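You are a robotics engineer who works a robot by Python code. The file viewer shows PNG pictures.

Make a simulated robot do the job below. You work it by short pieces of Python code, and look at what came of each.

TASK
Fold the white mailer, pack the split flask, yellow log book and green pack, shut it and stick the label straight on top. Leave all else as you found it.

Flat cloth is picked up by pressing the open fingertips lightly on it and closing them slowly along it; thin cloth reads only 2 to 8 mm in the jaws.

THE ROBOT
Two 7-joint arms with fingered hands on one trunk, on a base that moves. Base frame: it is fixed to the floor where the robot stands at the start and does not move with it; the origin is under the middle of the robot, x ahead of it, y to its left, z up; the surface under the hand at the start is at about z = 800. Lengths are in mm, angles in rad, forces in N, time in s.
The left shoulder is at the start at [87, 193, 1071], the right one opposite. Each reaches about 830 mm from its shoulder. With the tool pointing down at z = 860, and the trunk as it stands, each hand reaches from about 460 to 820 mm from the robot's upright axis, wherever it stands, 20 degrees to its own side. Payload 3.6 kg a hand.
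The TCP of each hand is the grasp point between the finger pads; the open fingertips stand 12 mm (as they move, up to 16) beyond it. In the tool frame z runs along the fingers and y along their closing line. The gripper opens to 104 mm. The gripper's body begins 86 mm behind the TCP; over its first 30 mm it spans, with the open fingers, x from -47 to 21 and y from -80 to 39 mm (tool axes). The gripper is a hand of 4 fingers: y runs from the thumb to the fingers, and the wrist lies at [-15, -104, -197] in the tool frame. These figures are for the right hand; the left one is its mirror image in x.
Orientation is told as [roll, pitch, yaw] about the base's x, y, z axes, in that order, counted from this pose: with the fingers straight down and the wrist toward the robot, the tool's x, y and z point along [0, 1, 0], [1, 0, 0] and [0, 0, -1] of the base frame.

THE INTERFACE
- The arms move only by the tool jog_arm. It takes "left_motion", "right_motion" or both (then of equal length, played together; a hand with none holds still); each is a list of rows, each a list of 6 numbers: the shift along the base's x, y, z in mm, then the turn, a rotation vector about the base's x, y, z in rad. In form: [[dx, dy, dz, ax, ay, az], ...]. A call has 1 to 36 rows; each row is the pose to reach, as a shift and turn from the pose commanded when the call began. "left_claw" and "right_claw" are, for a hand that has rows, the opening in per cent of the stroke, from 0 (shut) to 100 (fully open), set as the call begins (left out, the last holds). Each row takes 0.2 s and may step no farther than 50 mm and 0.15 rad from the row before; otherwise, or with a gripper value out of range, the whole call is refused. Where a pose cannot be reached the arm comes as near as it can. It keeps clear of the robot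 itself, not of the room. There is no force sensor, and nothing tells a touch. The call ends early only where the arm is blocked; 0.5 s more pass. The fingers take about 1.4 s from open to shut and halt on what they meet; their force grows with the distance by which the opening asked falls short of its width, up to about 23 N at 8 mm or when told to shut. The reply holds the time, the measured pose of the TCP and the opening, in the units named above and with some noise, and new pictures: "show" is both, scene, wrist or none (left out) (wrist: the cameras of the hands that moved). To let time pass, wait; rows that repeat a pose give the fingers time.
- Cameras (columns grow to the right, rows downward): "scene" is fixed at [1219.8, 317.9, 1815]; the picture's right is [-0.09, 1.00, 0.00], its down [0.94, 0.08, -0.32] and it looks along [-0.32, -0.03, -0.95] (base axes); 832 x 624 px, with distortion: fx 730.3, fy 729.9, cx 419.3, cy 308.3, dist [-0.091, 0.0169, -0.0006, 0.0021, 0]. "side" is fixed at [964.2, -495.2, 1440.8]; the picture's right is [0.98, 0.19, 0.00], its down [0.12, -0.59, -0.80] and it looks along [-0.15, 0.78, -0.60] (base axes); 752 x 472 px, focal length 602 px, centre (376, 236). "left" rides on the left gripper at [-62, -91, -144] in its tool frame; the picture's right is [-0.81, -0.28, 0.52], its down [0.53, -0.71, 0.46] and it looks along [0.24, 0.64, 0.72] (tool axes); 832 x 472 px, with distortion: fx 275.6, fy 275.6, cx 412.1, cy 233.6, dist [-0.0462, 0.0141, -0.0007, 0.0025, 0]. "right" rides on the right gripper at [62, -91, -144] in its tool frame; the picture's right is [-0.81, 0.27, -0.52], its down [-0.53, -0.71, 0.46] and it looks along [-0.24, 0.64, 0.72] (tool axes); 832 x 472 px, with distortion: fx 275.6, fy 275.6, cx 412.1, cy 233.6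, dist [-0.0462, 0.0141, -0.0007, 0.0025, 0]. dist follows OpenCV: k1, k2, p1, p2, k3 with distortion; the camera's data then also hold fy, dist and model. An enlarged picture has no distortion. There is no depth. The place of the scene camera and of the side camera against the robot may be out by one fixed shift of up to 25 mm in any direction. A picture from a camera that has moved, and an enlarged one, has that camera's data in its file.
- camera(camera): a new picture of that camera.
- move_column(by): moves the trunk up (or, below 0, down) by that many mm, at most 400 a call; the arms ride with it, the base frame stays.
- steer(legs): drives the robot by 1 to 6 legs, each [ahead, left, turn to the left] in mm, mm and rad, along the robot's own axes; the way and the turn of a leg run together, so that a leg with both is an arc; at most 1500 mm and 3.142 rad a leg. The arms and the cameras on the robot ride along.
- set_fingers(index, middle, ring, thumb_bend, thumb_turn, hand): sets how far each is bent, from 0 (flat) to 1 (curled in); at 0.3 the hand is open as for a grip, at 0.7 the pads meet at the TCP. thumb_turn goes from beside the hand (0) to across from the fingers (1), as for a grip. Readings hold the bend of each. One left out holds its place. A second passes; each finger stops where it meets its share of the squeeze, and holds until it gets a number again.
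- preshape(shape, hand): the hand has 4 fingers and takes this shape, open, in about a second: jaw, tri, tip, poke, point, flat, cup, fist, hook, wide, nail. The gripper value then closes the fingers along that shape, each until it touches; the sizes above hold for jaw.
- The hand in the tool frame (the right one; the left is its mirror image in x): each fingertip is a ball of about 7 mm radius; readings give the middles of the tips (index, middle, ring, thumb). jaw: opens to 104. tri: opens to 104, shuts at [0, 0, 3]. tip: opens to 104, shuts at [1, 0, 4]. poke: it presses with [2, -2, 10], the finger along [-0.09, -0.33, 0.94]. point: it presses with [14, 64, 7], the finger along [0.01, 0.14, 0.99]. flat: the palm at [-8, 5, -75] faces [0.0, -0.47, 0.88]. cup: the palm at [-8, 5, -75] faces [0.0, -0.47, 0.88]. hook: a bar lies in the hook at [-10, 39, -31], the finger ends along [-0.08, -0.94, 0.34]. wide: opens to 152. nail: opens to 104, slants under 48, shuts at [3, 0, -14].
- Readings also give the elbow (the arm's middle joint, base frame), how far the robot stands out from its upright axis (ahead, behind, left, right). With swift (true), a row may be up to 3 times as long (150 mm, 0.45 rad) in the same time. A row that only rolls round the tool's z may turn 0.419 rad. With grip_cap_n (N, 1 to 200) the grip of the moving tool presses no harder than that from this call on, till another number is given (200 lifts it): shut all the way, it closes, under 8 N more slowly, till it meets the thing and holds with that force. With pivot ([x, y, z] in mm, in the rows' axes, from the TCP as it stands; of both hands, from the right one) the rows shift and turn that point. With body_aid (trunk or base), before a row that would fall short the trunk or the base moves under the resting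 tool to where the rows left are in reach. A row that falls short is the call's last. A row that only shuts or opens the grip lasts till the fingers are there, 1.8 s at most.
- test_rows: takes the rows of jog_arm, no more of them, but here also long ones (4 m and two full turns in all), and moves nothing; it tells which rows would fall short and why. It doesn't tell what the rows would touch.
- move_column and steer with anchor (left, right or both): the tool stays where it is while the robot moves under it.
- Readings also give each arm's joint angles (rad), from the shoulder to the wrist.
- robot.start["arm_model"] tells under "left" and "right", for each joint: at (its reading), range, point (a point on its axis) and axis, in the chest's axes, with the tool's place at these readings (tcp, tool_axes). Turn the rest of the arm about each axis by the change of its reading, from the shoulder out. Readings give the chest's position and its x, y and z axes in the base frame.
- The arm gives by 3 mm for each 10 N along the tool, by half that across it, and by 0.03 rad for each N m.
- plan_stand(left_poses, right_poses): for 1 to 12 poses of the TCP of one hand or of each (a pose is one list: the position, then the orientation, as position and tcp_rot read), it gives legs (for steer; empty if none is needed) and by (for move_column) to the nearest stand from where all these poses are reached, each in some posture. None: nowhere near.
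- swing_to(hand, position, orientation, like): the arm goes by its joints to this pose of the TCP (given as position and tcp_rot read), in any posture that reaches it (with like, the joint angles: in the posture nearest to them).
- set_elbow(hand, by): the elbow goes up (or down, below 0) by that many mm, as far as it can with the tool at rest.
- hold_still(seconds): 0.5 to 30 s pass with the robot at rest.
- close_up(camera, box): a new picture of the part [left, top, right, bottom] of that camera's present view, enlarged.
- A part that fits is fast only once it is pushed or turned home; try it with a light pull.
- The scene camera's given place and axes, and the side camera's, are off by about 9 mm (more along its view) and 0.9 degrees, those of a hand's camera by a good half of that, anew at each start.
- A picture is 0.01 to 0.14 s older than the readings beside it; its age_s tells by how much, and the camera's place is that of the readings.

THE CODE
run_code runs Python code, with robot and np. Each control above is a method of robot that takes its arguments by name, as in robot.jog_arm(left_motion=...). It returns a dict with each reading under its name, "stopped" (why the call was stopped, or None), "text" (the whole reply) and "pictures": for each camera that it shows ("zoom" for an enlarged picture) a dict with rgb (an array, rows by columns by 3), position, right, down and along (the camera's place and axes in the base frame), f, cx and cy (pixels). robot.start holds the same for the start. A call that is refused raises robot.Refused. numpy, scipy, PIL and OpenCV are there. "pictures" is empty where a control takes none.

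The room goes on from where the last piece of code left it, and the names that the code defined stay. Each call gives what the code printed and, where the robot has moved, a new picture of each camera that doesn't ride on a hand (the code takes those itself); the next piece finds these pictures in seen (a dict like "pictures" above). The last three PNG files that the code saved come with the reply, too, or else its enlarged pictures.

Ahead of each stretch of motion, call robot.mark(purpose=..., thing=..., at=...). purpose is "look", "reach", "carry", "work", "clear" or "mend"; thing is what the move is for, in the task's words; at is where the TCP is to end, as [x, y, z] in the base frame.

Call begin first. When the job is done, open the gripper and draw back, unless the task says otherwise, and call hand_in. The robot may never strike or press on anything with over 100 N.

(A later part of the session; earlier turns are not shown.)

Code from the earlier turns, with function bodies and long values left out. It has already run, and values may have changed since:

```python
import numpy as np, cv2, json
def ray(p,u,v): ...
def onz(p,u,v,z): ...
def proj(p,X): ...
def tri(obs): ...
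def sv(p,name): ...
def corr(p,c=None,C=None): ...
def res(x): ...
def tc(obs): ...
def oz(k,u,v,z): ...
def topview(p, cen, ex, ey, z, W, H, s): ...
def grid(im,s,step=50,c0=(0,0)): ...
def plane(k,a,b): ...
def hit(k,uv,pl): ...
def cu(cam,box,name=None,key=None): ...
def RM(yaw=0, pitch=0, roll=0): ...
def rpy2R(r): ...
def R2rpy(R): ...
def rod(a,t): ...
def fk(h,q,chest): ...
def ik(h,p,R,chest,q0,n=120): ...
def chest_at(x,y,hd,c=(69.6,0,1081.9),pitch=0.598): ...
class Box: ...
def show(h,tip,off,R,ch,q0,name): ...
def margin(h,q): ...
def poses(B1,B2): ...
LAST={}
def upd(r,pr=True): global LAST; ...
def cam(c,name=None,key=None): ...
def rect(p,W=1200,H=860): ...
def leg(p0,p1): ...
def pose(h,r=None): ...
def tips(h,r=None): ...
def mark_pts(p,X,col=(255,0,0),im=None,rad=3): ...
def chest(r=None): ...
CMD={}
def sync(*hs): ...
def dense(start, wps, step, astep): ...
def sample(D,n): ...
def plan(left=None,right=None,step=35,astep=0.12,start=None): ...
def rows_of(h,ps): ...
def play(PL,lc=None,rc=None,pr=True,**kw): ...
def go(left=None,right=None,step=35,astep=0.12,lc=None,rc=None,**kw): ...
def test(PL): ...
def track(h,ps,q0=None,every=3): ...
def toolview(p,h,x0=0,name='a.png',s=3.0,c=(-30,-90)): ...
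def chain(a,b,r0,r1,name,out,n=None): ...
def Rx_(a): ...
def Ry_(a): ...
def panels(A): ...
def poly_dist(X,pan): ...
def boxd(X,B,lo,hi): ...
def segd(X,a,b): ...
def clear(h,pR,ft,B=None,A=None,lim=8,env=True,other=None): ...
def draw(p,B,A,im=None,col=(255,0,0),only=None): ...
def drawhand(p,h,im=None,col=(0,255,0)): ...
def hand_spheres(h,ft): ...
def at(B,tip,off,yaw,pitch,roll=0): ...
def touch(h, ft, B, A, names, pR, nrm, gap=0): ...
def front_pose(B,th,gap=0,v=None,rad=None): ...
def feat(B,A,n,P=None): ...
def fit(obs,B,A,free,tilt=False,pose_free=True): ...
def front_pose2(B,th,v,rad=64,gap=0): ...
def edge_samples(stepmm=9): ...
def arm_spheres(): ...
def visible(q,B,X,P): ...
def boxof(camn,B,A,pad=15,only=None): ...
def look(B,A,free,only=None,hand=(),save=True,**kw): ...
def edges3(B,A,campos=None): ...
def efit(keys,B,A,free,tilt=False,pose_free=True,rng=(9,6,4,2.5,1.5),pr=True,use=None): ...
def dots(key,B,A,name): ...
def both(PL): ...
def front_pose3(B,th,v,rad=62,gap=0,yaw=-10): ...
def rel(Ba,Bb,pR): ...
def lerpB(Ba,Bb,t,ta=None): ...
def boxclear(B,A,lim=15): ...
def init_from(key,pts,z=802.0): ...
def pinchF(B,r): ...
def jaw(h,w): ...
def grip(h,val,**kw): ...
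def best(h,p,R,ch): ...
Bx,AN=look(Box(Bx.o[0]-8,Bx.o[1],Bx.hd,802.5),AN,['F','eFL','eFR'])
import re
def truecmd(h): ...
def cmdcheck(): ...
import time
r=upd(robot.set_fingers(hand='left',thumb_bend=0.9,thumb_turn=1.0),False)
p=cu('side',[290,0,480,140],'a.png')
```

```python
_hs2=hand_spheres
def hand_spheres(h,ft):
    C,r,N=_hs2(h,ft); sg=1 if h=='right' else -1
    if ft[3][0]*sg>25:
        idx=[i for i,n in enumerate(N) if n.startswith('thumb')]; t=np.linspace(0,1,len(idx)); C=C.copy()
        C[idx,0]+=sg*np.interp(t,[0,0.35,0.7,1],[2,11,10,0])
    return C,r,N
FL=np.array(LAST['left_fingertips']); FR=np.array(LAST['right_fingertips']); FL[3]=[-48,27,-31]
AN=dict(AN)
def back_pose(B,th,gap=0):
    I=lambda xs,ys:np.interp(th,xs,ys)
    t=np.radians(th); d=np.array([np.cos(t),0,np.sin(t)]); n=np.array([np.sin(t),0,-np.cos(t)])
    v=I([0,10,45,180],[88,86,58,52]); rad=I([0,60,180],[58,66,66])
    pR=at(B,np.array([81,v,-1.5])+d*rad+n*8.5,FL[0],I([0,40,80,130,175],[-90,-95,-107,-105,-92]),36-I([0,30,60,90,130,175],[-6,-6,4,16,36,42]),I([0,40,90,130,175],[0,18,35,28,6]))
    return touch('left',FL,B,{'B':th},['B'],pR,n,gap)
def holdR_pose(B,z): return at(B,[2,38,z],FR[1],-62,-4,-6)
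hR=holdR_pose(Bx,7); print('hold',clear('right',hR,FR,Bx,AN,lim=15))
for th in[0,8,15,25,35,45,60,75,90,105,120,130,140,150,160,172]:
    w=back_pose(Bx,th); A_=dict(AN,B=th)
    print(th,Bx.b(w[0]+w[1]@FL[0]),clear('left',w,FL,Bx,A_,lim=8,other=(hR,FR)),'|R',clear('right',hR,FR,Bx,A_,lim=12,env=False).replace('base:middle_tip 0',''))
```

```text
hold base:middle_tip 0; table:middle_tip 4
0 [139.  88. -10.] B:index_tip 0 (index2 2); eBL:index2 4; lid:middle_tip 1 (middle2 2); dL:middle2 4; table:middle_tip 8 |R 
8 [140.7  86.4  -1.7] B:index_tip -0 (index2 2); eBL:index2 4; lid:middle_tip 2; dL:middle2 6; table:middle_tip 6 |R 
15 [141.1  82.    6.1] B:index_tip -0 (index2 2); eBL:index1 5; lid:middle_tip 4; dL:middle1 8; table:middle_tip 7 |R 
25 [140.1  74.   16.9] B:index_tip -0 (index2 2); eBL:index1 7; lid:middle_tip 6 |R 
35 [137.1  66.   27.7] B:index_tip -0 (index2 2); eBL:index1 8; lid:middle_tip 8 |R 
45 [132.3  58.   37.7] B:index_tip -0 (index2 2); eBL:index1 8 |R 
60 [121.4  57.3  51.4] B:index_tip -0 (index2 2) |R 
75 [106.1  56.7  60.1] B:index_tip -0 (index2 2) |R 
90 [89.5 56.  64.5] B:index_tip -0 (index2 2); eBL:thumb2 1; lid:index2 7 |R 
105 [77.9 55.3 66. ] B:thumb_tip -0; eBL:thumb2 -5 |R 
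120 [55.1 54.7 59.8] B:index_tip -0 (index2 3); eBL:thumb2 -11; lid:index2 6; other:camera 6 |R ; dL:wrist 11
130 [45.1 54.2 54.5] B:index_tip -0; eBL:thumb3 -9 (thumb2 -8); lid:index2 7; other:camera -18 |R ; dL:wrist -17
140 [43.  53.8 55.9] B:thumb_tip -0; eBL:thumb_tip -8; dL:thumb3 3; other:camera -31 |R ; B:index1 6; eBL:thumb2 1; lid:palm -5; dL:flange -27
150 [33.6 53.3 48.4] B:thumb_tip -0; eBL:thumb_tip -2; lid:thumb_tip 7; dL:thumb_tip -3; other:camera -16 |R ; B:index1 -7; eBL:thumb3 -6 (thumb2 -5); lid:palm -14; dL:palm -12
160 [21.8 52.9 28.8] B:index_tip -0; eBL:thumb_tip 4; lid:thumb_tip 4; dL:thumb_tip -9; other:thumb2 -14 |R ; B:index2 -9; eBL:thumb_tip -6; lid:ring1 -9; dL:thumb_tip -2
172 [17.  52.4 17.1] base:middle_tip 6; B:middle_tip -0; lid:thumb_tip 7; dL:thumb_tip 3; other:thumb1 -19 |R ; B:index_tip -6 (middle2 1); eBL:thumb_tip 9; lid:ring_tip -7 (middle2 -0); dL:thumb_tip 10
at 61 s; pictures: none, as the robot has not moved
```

```python
RF=RM(0,36)
def blade(B,tip,off,yaw,slope,roll):
    R=rod(np.array([0,0,1.]),np.radians(B.hd+yaw))@Ry_(slope)@Rx_(roll)@RF
    return (B.w(*tip)-R@np.array(off,float),R)
def mind(h,pR,ft,B,A,keys,skip=(),cache={}):
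    key=(h,np.round(ft,1).tobytes())
    if key not in cache: cache[key]=hand_spheres(h,ft)
    C,r,N=cache[key]; m=np.array([not n.startswith(tuple(skip)) if skip else True for n in N]); X=pR[0]+C[m]@pR[1].T; Xb=(X-B.o)@B.R; P=panels(A)
    return min((poly_dist(Xb,P[k])-r[m]).min() for k in keys)
def hh(pL,fL,pR,fR,cache={}):
    o=[]
    for h,p,f in(('left',pL,fL),('right',pR,fR)):
        key=(h,np.round(f,1).tobytes())
        if key not in cache: cache[key]=hand_spheres(h,f)
        C,r,N=cache[key]; o.append((p[0]+C@p[1].T,r))
    return (np.linalg.norm(o[0][0][:,None]-o[1][0],axis=2)-o[0][1][:,None]-o[1][1]).min()
res_=[]
for yaw in(-45,-55,-65,-75):
  for sl in(25,32,40):
    for ro in(-25,-10,5):
        w=blade(Bx,[0,40,7],FR[1],yaw,sl,ro)
        c1=min(mind('right',w,FR,Bx,dict(AN,B=t),['B','eBL','lid','dL','tuck']) for t in(120,132)); c2=mind('right',w,FR,Bx,AN,['F','eFL']); c3=mind('right',w,FR,Bx,AN,['base','oL'],skip=['middle'])
        res_.append((min(c1,c2),yaw,sl,ro,c1,c2,c3))
for t in sorted(res_)[::-1][:12]: print(np.round(t,1))
```

```text
[ 18.8 -55.   32.  -25.   18.8  19.   -4.4]
[ 18.2 -45.   40.    5.   18.2  30.7   3.6]
[ 18.  -45.   40.  -10.   18.   32.7   2.2]
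[ 17.5 -45.   40.  -25.   17.5  28.1  -2. ]
[ 17.4 -55.   32.  -10.   20.3  17.4   0.3]
[ 15.8 -55.   32.    5.   22.1  15.8   2. ]
[ 11.2 -65.   25.  -25.   25.5  11.2  -8.8]
[ 11.1 -75.   25.  -10.   11.1  26.8  -1.5]
[ 10.9 -65.   25.  -10.   26.1  10.9  -1.5]
[ 10.7 -65.   25.    5.   22.3  10.7   0.6]
[ 10.5 -75.   25.  -25.   10.5  28.6  -8.8]
[ 10.2 -45.   32.  -10.   39.7  10.2   0.3]
at 61 s; pictures: none, as the robot has not moved
```

```python
hR=blade(Bx,[0,45,7],FR[1],-50,36,-4)
def back_pose(B,th,yaw,sl,ro,v=None,rad=None):
    I=lambda xs,ys:np.interp(th,xs,ys)
    t=np.radians(th); d=np.array([np.cos(t),0,np.sin(t)]); n=np.array([np.sin(t),0,-np.cos(t)])
    v=I([0,10,45,180],[90,88,60,56]) if v is None else v; rad=I([0,60,140,180],[58,66,64,58]) if rad is None else rad
    tip=np.array([81,v,-1.5])+d*rad+n*8.5
    w=blade(B,tip,FL[0],yaw,sl,ro); ft=B.b(w[0]+FL[:3]@w[1].T); pen=8.5-((ft-[81,0,-1.5])@n).min()
    return (w[0]+B.R@n*pen,w[1])
for th in[60,90,105,120,132,150,170]:
    out=[]
    for yaw in(-95,-102,-110,-118):
        for sl in(5,15,25,35,45,55):
            for ro in(0,15,30,45,60):
                w=back_pose(Bx,th,yaw,sl,ro); A_=dict(AN,B=th)
                c=mind('left',w,FL,Bx,A_,['B','eBL','lid','dL','oL','iL'],skip=['index','middle','ring']); o=hh(w,FL,hR,FR) if th<135 else 99
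                out.append((min(c,6)+min(o,25)*0.5-0.05*abs(yaw+95)-0.03*ro-0.02*sl,yaw,sl,ro,c,o))
    print(th,[np.round(t[1:],0).tolist() for t in sorted(out)[::-1][:4]])
```

```text
60 [[-110.0, 5.0, 0.0, 6.0, 104.0], [-102.0, 5.0, 15.0, 10.0, 103.0], [-118.0, 5.0, 0.0, 15.0, 106.0], [-110.0, 5.0, 15.0, 19.0, 106.0]]
90 [[-118.0, 5.0, 15.0, 8.0, 83.0], [-110.0, 5.0, 30.0, 11.0, 83.0], [-102.0, 5.0, 45.0, 15.0, 83.0], [-118.0, 15.0, 15.0, 11.0, 83.0]]
105 [[-95.0, 5.0, 60.0, 7.0, 68.0], [-102.0, 15.0, 45.0, 7.0, 69.0], [-95.0, 35.0, 45.0, 6.0, 69.0], [-118.0, 25.0, 15.0, 9.0, 69.0]]
120 [[-95.0, 55.0, 30.0, 6.0, 53.0], [-118.0, 45.0, 0.0, 9.0, 53.0], [-110.0, 45.0, 15.0, 7.0, 53.0], [-102.0, 45.0, 30.0, 8.0, 53.0]]
132 [[-110.0, 55.0, 0.0, 10.0, 41.0], [-102.0, 55.0, 15.0, 9.0, 41.0], [-95.0, 55.0, 30.0, 10.0, 41.0], [-118.0, 45.0, 0.0, 11.0, 41.0]]
150 [[-95.0, 55.0, 0.0, 9.0, 99.0], [-102.0, 55.0, 0.0, 13.0, 99.0], [-95.0, 55.0, 15.0, 11.0, 99.0], [-110.0, 45.0, 0.0, 9.0, 99.0]]
170 [[-95.0, 45.0, 0.0, 14.0, 99.0], [-95.0, 55.0, 0.0, 26.0, 99.0], [-102.0, 45.0, 0.0, 16.0, 99.0], [-95.0, 45.0, 15.0, 7.0, 99.0]]
at 61 s; pictures: none, as the robot has not moved
```

```python
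SCH=dict(th=[0,30,60,90,105,120,132,150,175],yaw=[-90,-95,-103,-110,-110,-108,-105,-100,-95],sl=[-6,-6,5,20,34,46,53,55,52],ro=[0,10,22,32,32,27,18,8,0])
def backp(B,th,**kw): return back_pose(B,th,*[np.interp(th,SCH['th'],SCH[k]) for k in('yaw','sl','ro')],**kw)
for th in[0,10,20,30,45,60,75,90,105,120,132]:
    w=backp(Bx,th); print(th,Bx.b(w[0]+w[1]@FL[0]),clear('left',w,FL,Bx,dict(AN,B=th),lim=8,other=(hR,FR)),'|',boxclear(Bx,dict(AN,B=th),10))
print([Bx.b(t) for t in tips('left')],[Bx.b(t) for t in tips('right')])
apL=[blade(Bx,[110,232,70],FL[0],-88,4,0),blade(Bx,[140,238,25],FL[0],-93,-2,0),blade(Bx,[140,228,-18],FL[0],-92,-6,0),blade(Bx,[139,92,-17],FL[0],-90,-6,0)]
apR=[blade(Bx,[-15,30,75],FR[1],-48,36,-4),blade(Bx,[0,45,25],FR[1],-50,36,-4),(*blade(Bx,[0,45,-9],FR[1],-50,37,-4),7)]
PL=plan(left=apL,right=apR,step=32)
for i,(l,r_) in enumerate(zip(PL['left'],PL['right'])): print(i,clear('left',l,FL,Bx,AN,lim=12,other=(r_,FR)),'|',clear('right',r_,FR,Bx,AN,lim=10))
test(PL); _=track('right',PL['right'],every=5); _=track('left',PL['left']+[backp(Bx,t) for t in range(0,171,10)],every=4)
```

```text
0 [139.  90. -10.] B:index_tip 0 (index2 2); eBL:index2 4; lid:middle_tip 1 (middle2 2); dL:middle2 4 | 
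10 [140.9  88.    0.4] B:index_tip 0 (index2 2); eBL:index2 4; lid:middle_tip 3; dL:middle2 6 | 
20 [140.9  80.   11.3] B:index_tip 0 (index2 2); eBL:index1 6; lid:middle_tip 6 | 
30 [138.9  72.   22.1] B:index_tip 0 (index2 2); eBL:index1 8 | 
45 [132.3  60.   37.7] B:index_tip -0 (index2 2) | 
60 [121.4  59.6  51.4] B:index_tip -0 (index2 3) | 
75 [106.2  59.1  59.7] B:index_tip -0 | 
90 [89.5 58.7 63.8] B:index_tip 0 | 
105 [72.4 58.2 63.4] B:index_tip 0 | 
120 [56.1 57.8 58.6] B:index_tip 0 | 
132 [44.4 57.4 51.9] B:index_tip 0 | 
[array([-43.3, 146.2, 192.5]), array([-18. , 145.7, 189.9]), array([ -1.1, 162.9, 190.4]), array([-98.8, 194.9, 164.7])] [array([-69.2, -75.8, 159.9]), array([ -71.8, -101.3,  156.4]), array([ -92.5, -113.7,  159.8]), array([-110.9,  -28. ,  169.2])]
0  | 
1  | 
2  | 
3  | 
4  | 
5  | 
6  | 
7  | 
8 iL:thumb_tip 10 | 
9  | 
10  | 
11  | base:middle_tip 6; table:middle_tip 10
12 eBL:index_tip 8 | base:middle_tip 1; table:middle_tip 4
13 eBL:index_tip 7; dL:ring_tip 10 | base:middle_tip -5; table:middle_tip -1
14 B:index_tip 7; eBL:index_tip 7; lid:middle_tip 8; dL:middle_tip 8 | base:index_tip -7 (middle2 0); oL:thumb_tip 7; table:middle_tip -7
15 B:index_tip 7; eBL:index2 10; lid:middle_tip 8; dL:middle2 10; table:middle_tip 12 | base:middle3 -7 (middle2 -5); oL:thumb_tip 1; table:middle_tip -12 (middle2 -1)
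left hand would fall short: row 1, 2, 3, 4, 5, 6, 7, 8, 9 (row 1: joint 4 at its end (1 is at the shoulder); short by 28.0 mm and 0.035 rad; another posture of the arm reaches the last pose; with body_aid the robot looks for a place from which the rows are in reach)
left fingertips at the last pose, as now bent (base frame): [[1006.0, 642.0, 787.0], [1030.0, 633.0, 785.0], [1051.0, 644.0, 783.0], [967.0, 696.0, 744.0]]
right fingertips at the last pose, as now bent (base frame): [[879.0, 611.0, 798.0], [871.0, 587.0, 795.0], [848.0, 578.0, 800.0], [851.0, 666.0, 813.0]]
0 [729.7 518.4 920.6] [1.19, 0.39, -0.28, 1.71, 0.73, -1.53, -0.14] e 0.0 el [450.1 736.2 947.9] wr [ 620.7  567.4 1109.8] ext 437
5 [770.8 619.8 872.3] [1.04, 0.31, -0.51, 1.99, 0.4, -1.62, 0.25] e 0.0 el [462.5 778.8 908. ] wr [ 683.7  683.1 1068.4] ext 376
10 [800.1 669.1 801.6] [0.89, 0.22, -0.66, 1.95, 0.14, -1.53, 0.38] e 0.0 el [474.8 825.1 878.7] wr [723.  738.5 999.9] ext 385
15 [799.9 669.3 775.4] [0.86, 0.22, -0.67, 1.89, 0.13, -1.46, 0.38] e 0.0 el [471.1 833.1 874.5] wr [724.8 736.6 975.1] ext 398
0 [825.5 770.9 908.2] [0.59, 0.36, -0.82, 2.51, -0.5, -1.49, 0.69] e 14.1 el [ 902.8 1142.7  858.7] wr [ 770.2  943.4 1021.5] ext 242
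4 [913.8 818.8 842.6] [0.31, 0.99, -0.58, 2.47, -0.38, -0.85, 1.13] e 0.0 el [1022.5 1264.9  968.9] wr [ 888.7 1008.4  958.5] ext 253
8 [995.8 850.8 766.4] [-0.04, 0.9, -0.13, 2.04, -0.85, -0.05, 1.53] e 0.0 el [ 985.5 1319.4  973. ] wr [1002.  1051.   865.8] ext 363
12 [1011.4  789.2  699.1] [0.23, 0.45, -0.06, 1.6, -0.96, 0.35, 1.32] e 0.0 el [ 903.4 1244.8  877.3] wr [1018.2  999.2  775.8] ext 459
16 [1015.2  697.3  706.8] [0.52, 0.45, -0.27, 1.44, -1.03, 0.21, 1.43] e 0.0 el [ 931.6 1169.6  871.3] wr [1017.1  907.4  783.5] ext 489
20 [1039.4  673.6  758.6] [0.82, 0.8, -0.75, 1.54, -1.08, -0.03, 1.66] e 0.0 el [1031.8 1152.   941.8] wr [1044.8  878.   849.3] ext 471
24 [1036.7  671.8  819.3] [1.91, 1.0, -1.98, 1.75, -0.17, -0.25, 1.11] e 0.0 el [1107.8 1084.  1111.3] wr [1045.1  844.4  961.3] ext 430
28 [994.  680.3 862.5] [2.45, 0.6, -2.4, 1.74, 1.36, -0.53, 0.15] e 0.0 el [1061.6  983.2 1234.5] wr [ 981.6  757.3 1072.1] ext 432
32 [922.9 699.7 836. ] [2.42, 0.45, -2.4, 1.72, 1.53, -0.62, 0.65] e 0.0 el [1033.5  943.8 1232.4] wr [ 932.6  737.4 1056.2] ext 436
33 [913.1 701.2 827.1] [2.4, 0.45, -2.4, 1.74, 1.45, -0.6, 0.82] e 0.0 el [1034.1  942.7 1227.5] wr [ 927.2  744.  1046.2] ext 431
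at 61 s; pictures: scene, side
```

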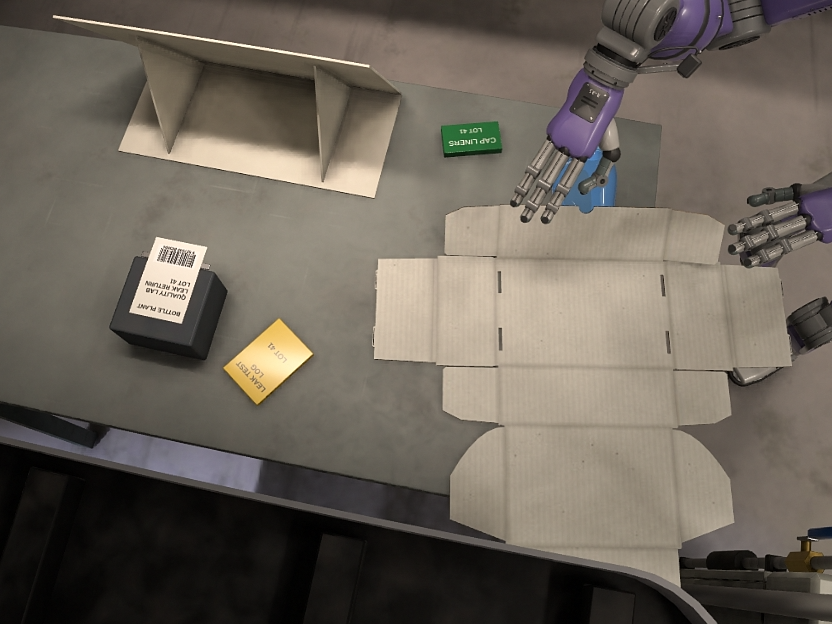

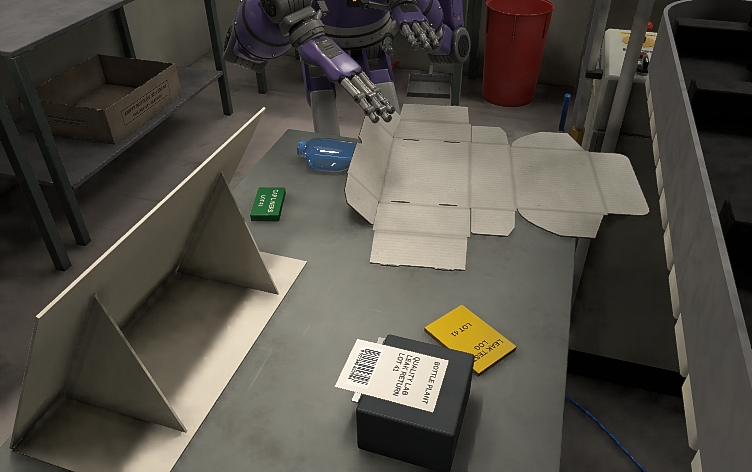

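```python
apL=[blade(Bx,[10,120,140],FL[0],-76,8,0),blade(Bx,[105,190,72],FL[0],-86,4,0),blade(Bx,[140,232,22],FL[0],-92,-2,0),blade(Bx,[140,226,-18],FL[0],-91,-6,0),blade(Bx,[139,92,-17],FL[0],-90,-6,0)]
PL=plan(left=apL,right=apR,step=32)
for i,(l,r_) in enumerate(zip(PL['left'],PL['right'])): print(i,clear('left',l,FL,Bx,AN,lim=14,other=(r_,FR)))
test(PL)
arc=[backp(Bx,t) for t in range(0,171,10)]
test({'left':PL['left']+arc})
```

```text
0 
1 
2 
3 
4 
5 
6 
7 
8 iL:thumb_tip 5
9 
10 
11 eBL:index_tip 13
12 eBL:index_tip 8
13 eBL:index_tip 7; dL:ring_tip 10
14 B:index_tip 7; eBL:index_tip 7; lid:middle_tip 8; dL:middle_tip 8
15 B:index_tip 7; eBL:index2 10; lid:middle_tip 8; dL:middle2 10; table:middle_tip 12
every row is in reach
left fingertips at the last pose, as now bent (base frame): [[1006.0, 642.0, 787.0], [1030.0, 633.0, 785.0], [1051.0, 644.0, 783.0], [967.0, 696.0, 744.0]]
right fingertips at the last pose, as now bent (base frame): [[879.0, 611.0, 798.0], [871.0, 587.0, 795.0], [848.0, 578.0, 800.0], [851.0, 666.0, 813.0]]
every row is in reach
left fingertips at the last pose, as now bent (base frame): [[894.0, 599.0, 825.0], [917.0, 593.0, 816.0], [939.0, 598.0, 823.0], [862.0, 666.0, 850.0]]
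at 61 s; pictures: scene, side
```

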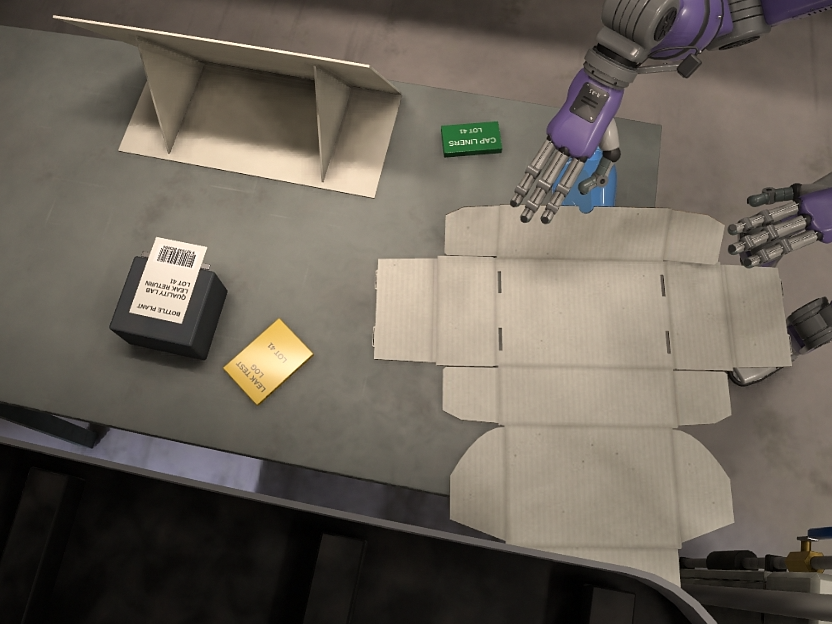

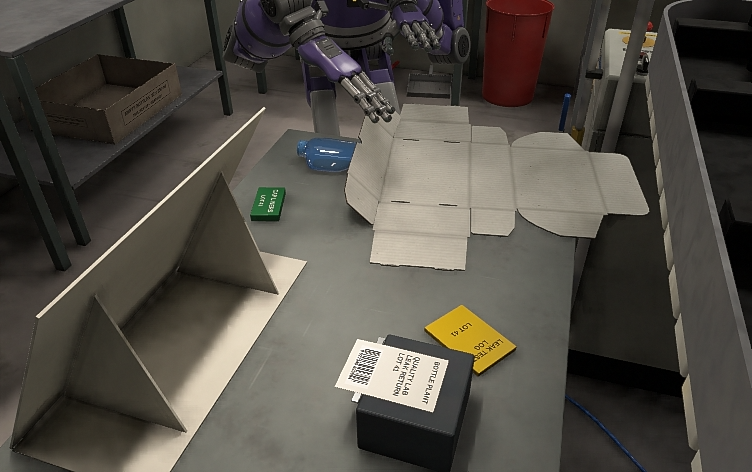

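```python
apL=[blade(Bx,[10,120,145],FL[0],-76,8,0),blade(Bx,[116,190,85],FL[0],-87,4,0),blade(Bx,[148,232,30],FL[0],-93,-2,0),blade(Bx,[146,228,-20],FL[0],-92,-6,0),(*blade(Bx,[139,92,-18],FL[0],-90,-6,0),26)]
PL=plan(left=apL,right=apR,step=32)
print([clear('left',l,FL,Bx,AN,lim=9) for l in PL['left'][5:12]])
robot.mark(purpose='reach',thing='white mailer back wall',at=PL['left'][-1][0].tolist())
play(PL); print(LAST['right_fingertips'],[Bx.b(t) for t in tips('right')]); print(LAST['left_fingertips'],[Bx.b(t) for t in tips('left')])
b,a=look(Bx,AN,['F','eFL','eFR']); cam('left','c.png')
```

```text
['', '', '', '', '', '', '']
t 65.4 rows 17
  left [1016.9  698.8  697.5] err [ 1.9 -0.5 -1.3] [-0.2 -0.1 -0. ] w 61.4 bend [0.0, 0.0, 0.01, 0.96, 0.32] q [0.57, 0.55, -0.44, 1.41, -0.23, 0.15, 0.75] el [958.8, 1171.5, 883.0]
  right [801.9 667.2 780.8] err [ 2.  -2.1  5.4] [-1.1 -1.   0.1] w 51.4 bend [0.0, 0.0, 0.0, 0.99, 0.05] q [0.88, 0.24, -0.69, 1.91, 0.13, -1.44, 0.41] el [465.7, 823.8, 879.5]
[[12.3, 99.0, -27.3], [-11.2, 110.9, -24.9], [-33.0, 98.4, -23.9], [40.0, 41.9, -47.2]] [array([13.7, 65.7,  5.6]), array([ 4.3, 41. ,  4.7]), array([-20.3,  35.5,   4.8]), array([ -3.7, 127.4,  23.5])]
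[[-12.3, 95.9, -24.6], [11.0, 105.7, -19.3], [32.0, 97.2, -24.2], [-45.4, 28.5, -30.5]] [array([140.9,  92.9, -22.4]), array([164.1,  82.1, -19.7]), array([185.2,  91.6, -21.8]), array([107.9, 146.9, -63.3])]
box [874.6 540.4 802.5] 3.58 tilt [0. 0.] {'F': 44.5, 'eFL': 7.9, 'eFR': -0.4} cost 62 n 854
at 65 s; pictures: scene, side, a.png, b.png, c.png
```

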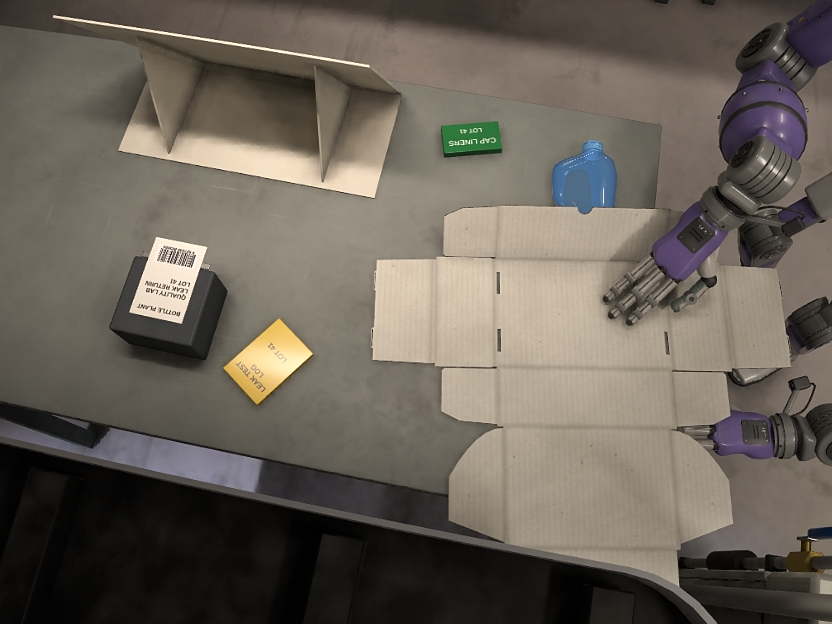

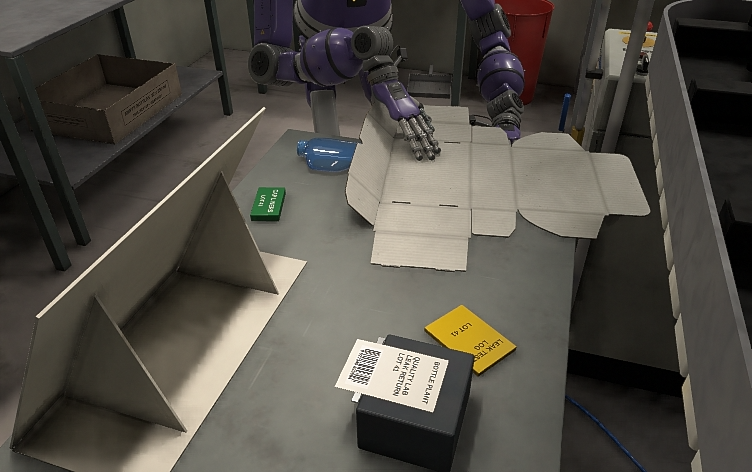

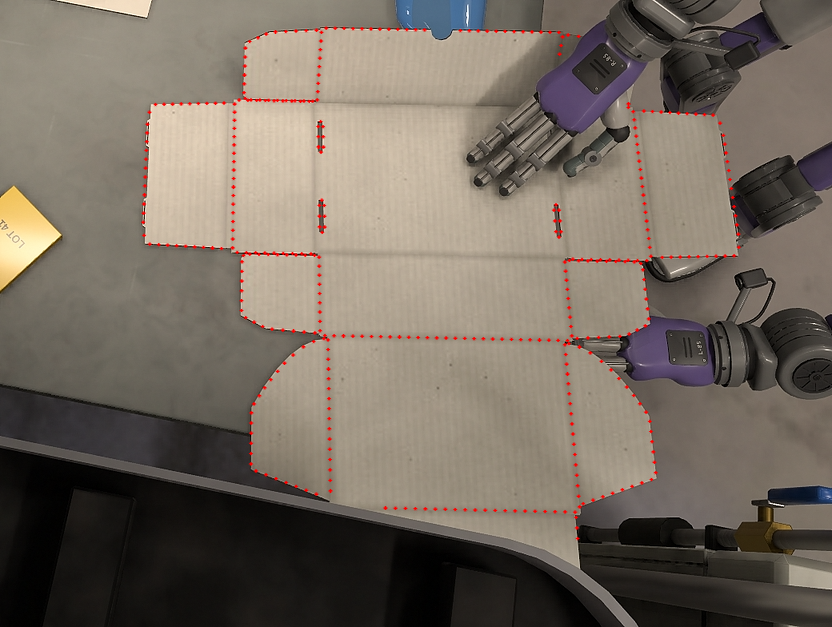

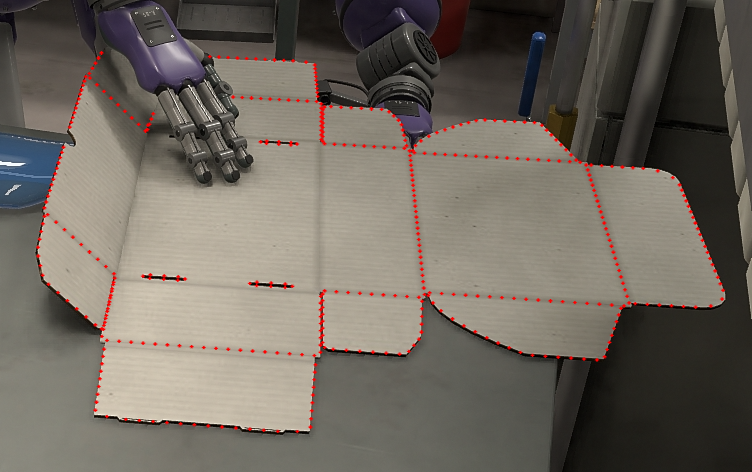

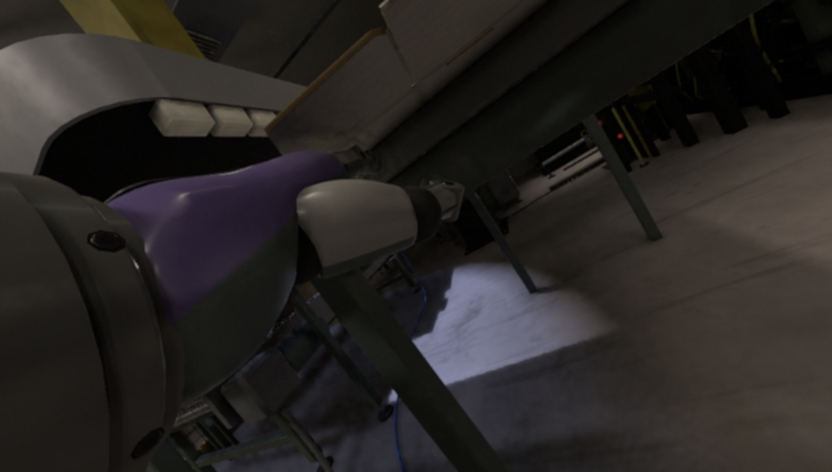

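```python
Bx=b; AN=dict(a,eFL=11)
robot.mark(purpose='work',thing='white mailer back wall',at=backp(Bx,132)[0].tolist())
PL=plan(left=[backp(Bx,t) for t in range(0,61,6)],step=11,astep=0.08)
hR2=(CMD['right'][0]+[0,0,-7],CMD['right'][1]); PL['right']=[(CMD['right'][0]+[0,0,-3.5],CMD['right'][1])]+[hR2]*(len(PL['left'])-1)
play(PL); print(LAST['right_fingertips'],[Bx.b(t) for t in tips('right')]); print(LAST['left_fingertips'],[Bx.b(t) for t in tips('left')])
b,a=look(Bx,dict(AN,B=57),['B','lid','tuck','eBL','dL'],tilt=True,rng=(20,15,10,6,4,2.5,1.5))
```

```text
t 67.9 rows 10
  left [1045.3  670.5  790.2] err [ 1.   0.4 -0.7] [ 0.3 -0.3  0.3] w 59.9 bend [0.0, 0.0, 0.01, 0.95, 0.32] q [1.16, 0.97, -1.14, 1.65, -0.1, -0.15, 0.78] el [1077.8, 1132.2, 1005.4]
  right [802.  665.5 776.4] err [ 2.1 -3.8  8. ] [-2.4 -2.4 -0.2] w 51.4 bend [0.0, 0.0, 0.0, 0.98, 0.05] q [0.86, 0.25, -0.69, 1.91, 0.11, -1.4, 0.42] el [459.6, 833.9, 873.2]
[[13.6, 99.6, -29.7], [-10.1, 109.5, -24.2], [-32.0, 99.2, -24.8], [39.4, 42.4, -49.4]] [array([12.6, 66.6,  6.9]), array([ 1.5, 43.1,  3.1]), array([-21.6,  36.2,   4.5]), array([ -6.3, 127.6,  22.7])]
[[-11.8, 96.1, -24.6], [11.0, 105.7, -19.3], [32.0, 97.2, -24.2], [-43.5, 27.6, -30.5]] [array([124.5,  60.4,  47.7]), array([142. ,  44.4,  56.6]), array([163.4,  49. ,  64.4]), array([122.7, 125.2,   8.6])]
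box [873.2 537.8 802.5] 2.53 tilt [-0.1 -0.6] {'F': 44.5, 'eFL': 11, 'eFR': -0.4, 'B': 58.3, 'lid': -0.9, 'tuck': 0.6, 'eBL': 0.9, 'dL': 0.2} cost 62 n 885
at 68 s; pictures: scene, side, a.png, b.png
```

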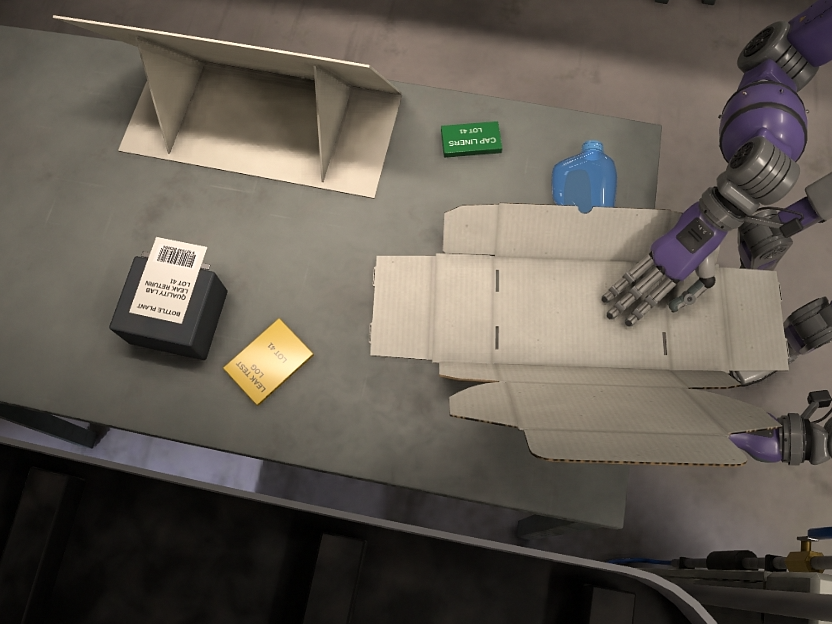

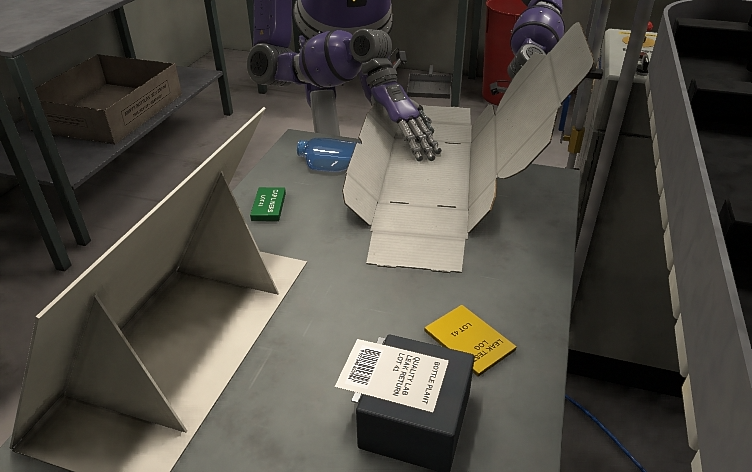

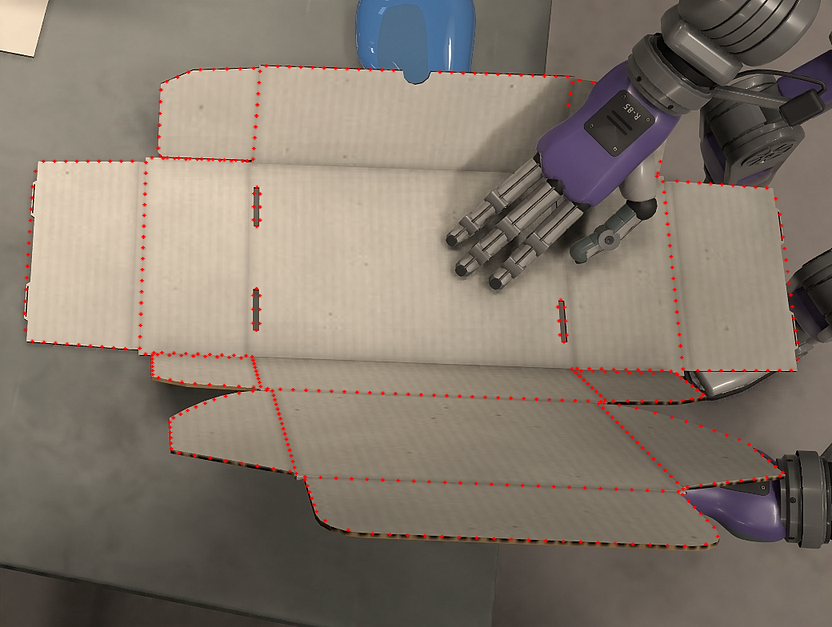

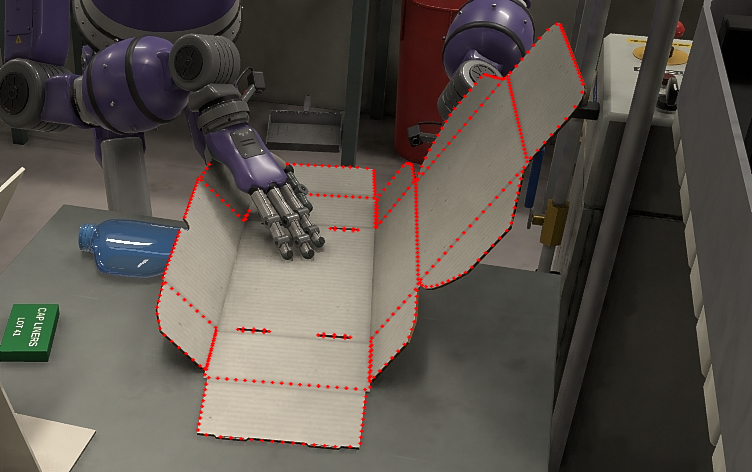

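```python
Bx=Box(b.o[0],b.o[1],b.hd,802.5); AN=dict(a,lid=0,tuck=0,eBL=0,dL=0)
print(clear('right',pose('right'),LAST['right_fingertips'],Bx,dict(AN,B=132),lim=20))
play(both(plan(left=[backp(Bx,t) for t in range(66,133,6)],step=11,astep=0.08)))
print(LAST['left_fingertips'],[Bx.b(t) for t in tips('left')])
b,a=look(Bx,dict(AN,B=129),['B','lid','tuck','eBL','dL'],rng=(20,15,10,6,4,2.5,1.5))
```

```text
base:middle_tip -4; eFL:palm 9; oL:thumb_tip 15; table:middle_tip -0
t 71.3 rows 14
  left [970.8 684.5 863. ] err [-0.6  1.3  0. ] [-0.3 -0.1  0.3] w 61.7 bend [0.0, 0.0, 0.01, 0.95, 0.32] q [2.38, 0.57, -2.25, 1.66, 1.54, -0.74, 0.16] el [1054.2, 965.1, 1217.6]
  right [802.8 665.3 778.8] err [ 2.9 -4.  10.4] [-2.3 -2.6 -0.1] w 51.4 bend [0.0, 0.0, 0.0, 0.98, 0.06] q [0.86, 0.25, -0.69, 1.91, 0.12, -1.4, 0.42] el [462.7, 828.7, 874.1]
[[-17.2, 100.3, -29.8], [11.0, 105.7, -19.3], [32.0, 97.2, -24.2], [-45.3, 29.2, -30.7]] [array([38.7, 58.9, 54.3]), array([63.9, 42.7, 48.2]), array([83.8, 39. , 59.4]), array([ 43.6, 133.2,  71.6])]
box [872.9 538.4 802.5] 2.49 tilt [0. 0.] {'F': 44.5, 'eFL': 11, 'eFR': -0.4, 'B': 134.9, 'lid': -1.0, 'tuck': 1.3, 'eBL': 3.2, 'dL': -1.2} cost 58 n 677
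at 71 s; pictures: scene, side, a.png, b.png
```

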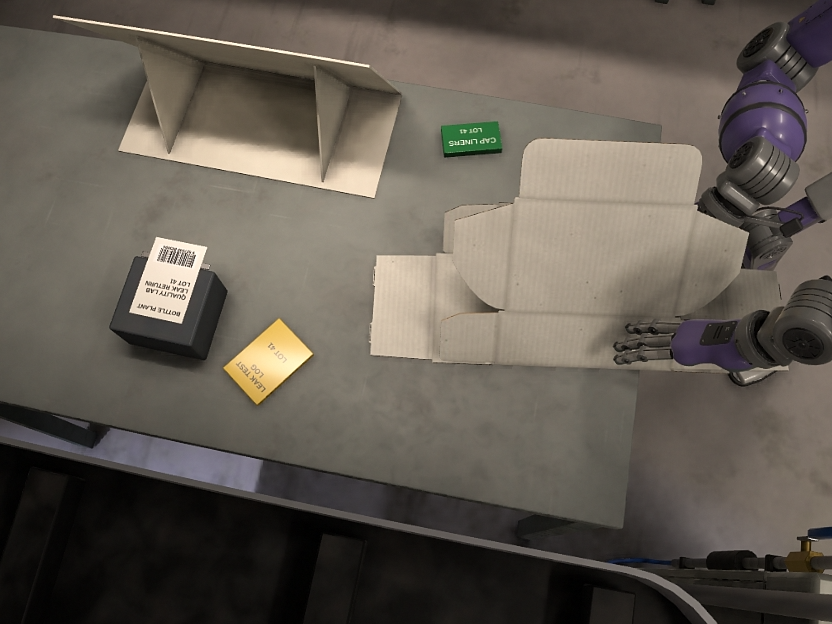

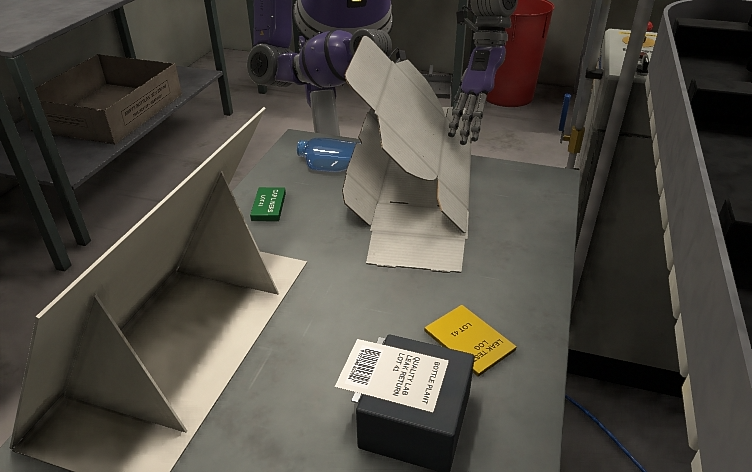

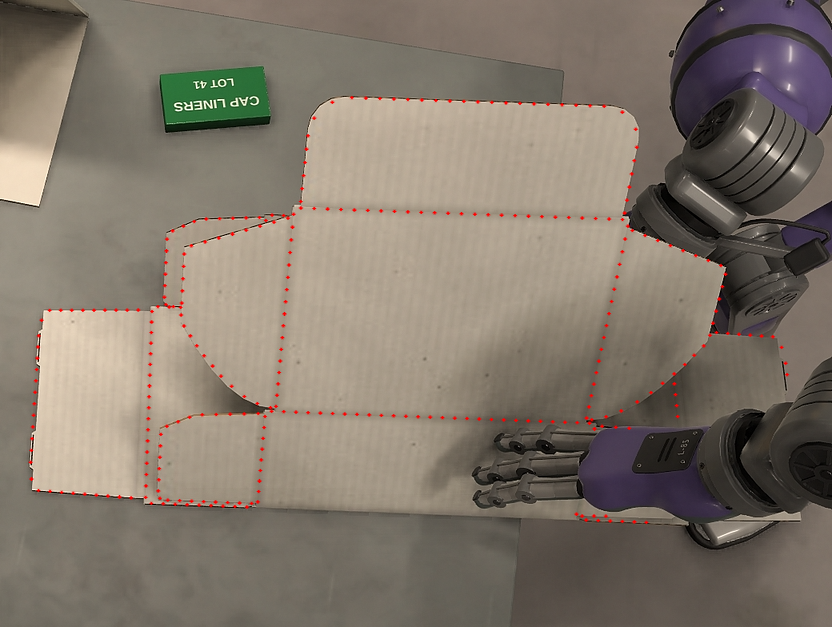

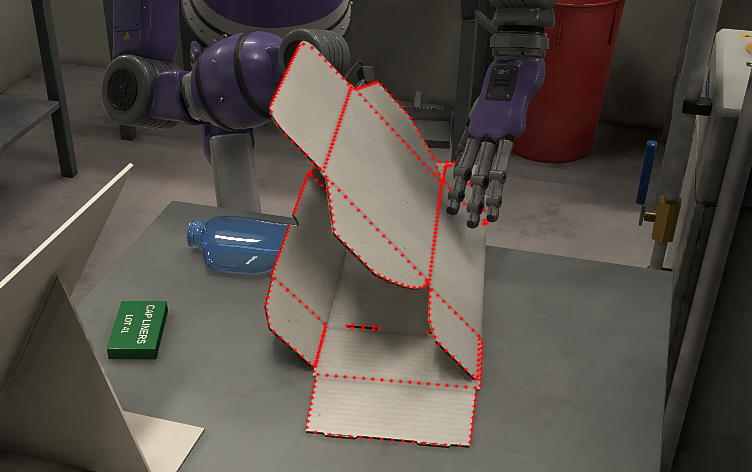

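```python
Bx=Box(b.o[0],b.o[1],b.hd,802.5)
pR_,RR_=pose('right'); RRc=CMD['right'][1]; ev_=Bx.R[:,1]; eu_=Bx.R[:,0]
Rp=[(pR_+[0,0,6],RR_),(pR_+[0,0,13]+ev_*20,RR_),(pR_+[0,0,14]+ev_*55,RR_),(pR_+[0,0,15]+ev_*95,RR_),(pR_+[0,0,17]+ev_*135-eu_*5,RR_),(pR_+[0,0,22]+ev_*170-eu_*25,RR_),(pR_+[0,0,28]+ev_*190-eu_*55,RR_),(pR_+[0,0,34]+ev_*200-eu_*85,RR_)]
ths=[135,137,140,144,149,155,161,166,170,174]
Rp+=[Rp[-1]]*(len(ths)-len(Rp))
FRn=np.array(LAST['right_fingertips'])
Lp=[backp(Bx,t) for t in ths]
for t,l,r_ in zip(ths,Lp,Rp):
    A_=dict(AN,B=t); print(t,clear('left',l,FL,Bx,A_,lim=5,other=(r_,FRn)),'|R',clear('right',r_,FRn,Bx,A_,lim=12))
PL={'left':Lp,'right':Rp}; test(PL)
```

```text
135 B:index_tip 0 |R base:index_tip 4; table:index_tip 8
137 B:index_tip 0 |R base:index_tip 11; dL:flange 10
140 B:index_tip -0 |R base:index_tip 12; dL:palm 11; oL:index_tip 12
144 B:index_tip -0 |R eBL:index2 11
149 B:index_tip 0 |R 
155 B:index_tip 0 |R 
161 B:index_tip 0 |R 
166 B:middle_tip -0 |R 
170 B:middle_tip 0 |R 
174 base:middle_tip 4; B:middle_tip 0 |R 
right hand would fall short: row 8, 9, 10 (row 8: joint 4 at its end (1 is at the shoulder); short by 18.0 mm and 0.0 rad; the last pose is in reach with the trunk moved by 50.0 mm; with body_aid the robot looks for a place from which the rows are in reach)
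left fingertips at the last pose, as now bent (base frame): [[889.0, 593.0, 825.0], [917.0, 589.0, 813.0], [939.0, 595.0, 821.0], [865.0, 662.0, 846.0]]
right fingertips at the last pose, as now bent (base frame): [[787.0, 803.0, 842.0], [780.0, 777.0, 843.0], [758.0, 770.0, 844.0], [767.0, 863.0, 861.0]]
at 71 s; pictures: scene, side
```

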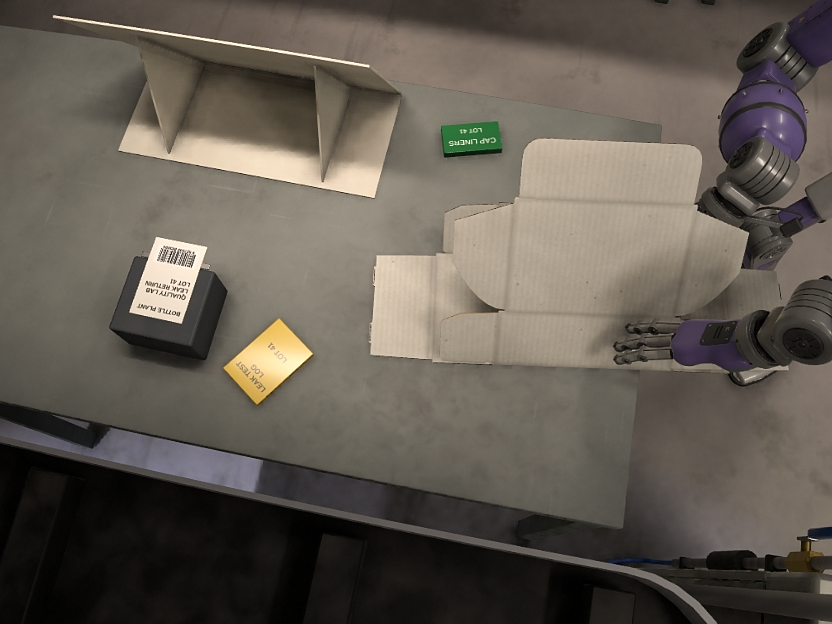

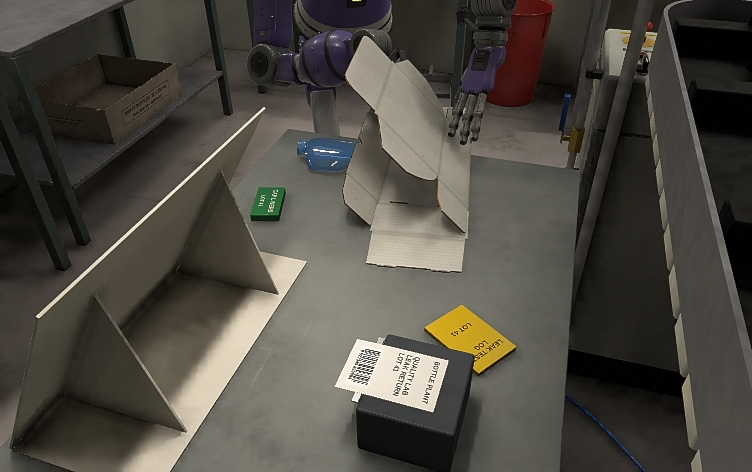

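```python
Rp=Rp[:6]+[blade(Bx,[-45,228,26],FR[1],-50,28,-4),blade(Bx,[-62,234,28],FR[1],-50,22,-4)]; Rp+=[Rp[-1]]*2
ths=[135,137,140,144,149,155,160,165,169,171]; Lp=[backp(Bx,t) for t in ths]
print([clear('right',r_,FRn,Bx,dict(AN,B=t),lim=12) for t,r_ in zip(ths[5:],Rp[5:])])
PL={'left':Lp,'right':Rp}; r=test(PL)
if 'every row' in r['text']:
    play(PL); print(LAST['left_fingertips'],[Bx.b(t) for t in tips('left')])
    b,a=look(Bx,dict(AN,B=170,lid=-8),['B','lid','tuck','F'],rng=(20,15,10,6,4,2.5,1.5))
```

```text
['', '', '', '', '']
every row is in reach
left fingertips at the last pose, as now bent (base frame): [[890.0, 593.0, 827.0], [918.0, 588.0, 815.0], [939.0, 594.0, 823.0], [867.0, 663.0, 848.0]]
right fingertips at the last pose, as now bent (base frame): [[810.0, 792.0, 833.0], [802.0, 767.0, 836.0], [779.0, 761.0, 836.0], [789.0, 855.0, 840.0]]
t 73.8 rows 10
  left [914.3 696.5 826.1] err [-0.7 -0.3 -0.2] [ 0.   0.1 -0.1] w 61.0 bend [0.0, 0.0, 0.01, 0.96, 0.32] q [2.25, 0.55, -2.18, 1.72, 1.37, -0.76, 0.74] el [1055.0, 956.2, 1190.1]
  right [739.5 845.1 782.9] err [ 1.8 -1.8 -2.1] [0.1 0.2 0.3] w 50.9 bend [0.0, 0.0, 0.0, 0.99, 0.05] q [0.42, 0.43, -1.08, 2.4, -0.55, -1.39, 0.75] el [356.7, 935.7, 865.4]
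[[-11.7, 95.9, -24.9], [11.0, 105.7, -19.3], [32.0, 97.2, -24.2], [-44.0, 29.2, -31.7]] [array([24.7, 59.2, 20.1]), array([46.4, 48.7, 12.2]), array([67.9, 52.9, 19.6]), array([ -0.2, 124.8,  45.2])]
box [872.8 529.3 802.5] 0.77 tilt [0. 0.] {'F': 58.0, 'eFL': 11, 'eFR': -0.4, 'B': 184.8, 'lid': -30.9, 'tuck': 17.7, 'eBL': 0, 'dL': 0} cost 51 n 684
at 74 s; pictures: scene, side, a.png, b.png
```

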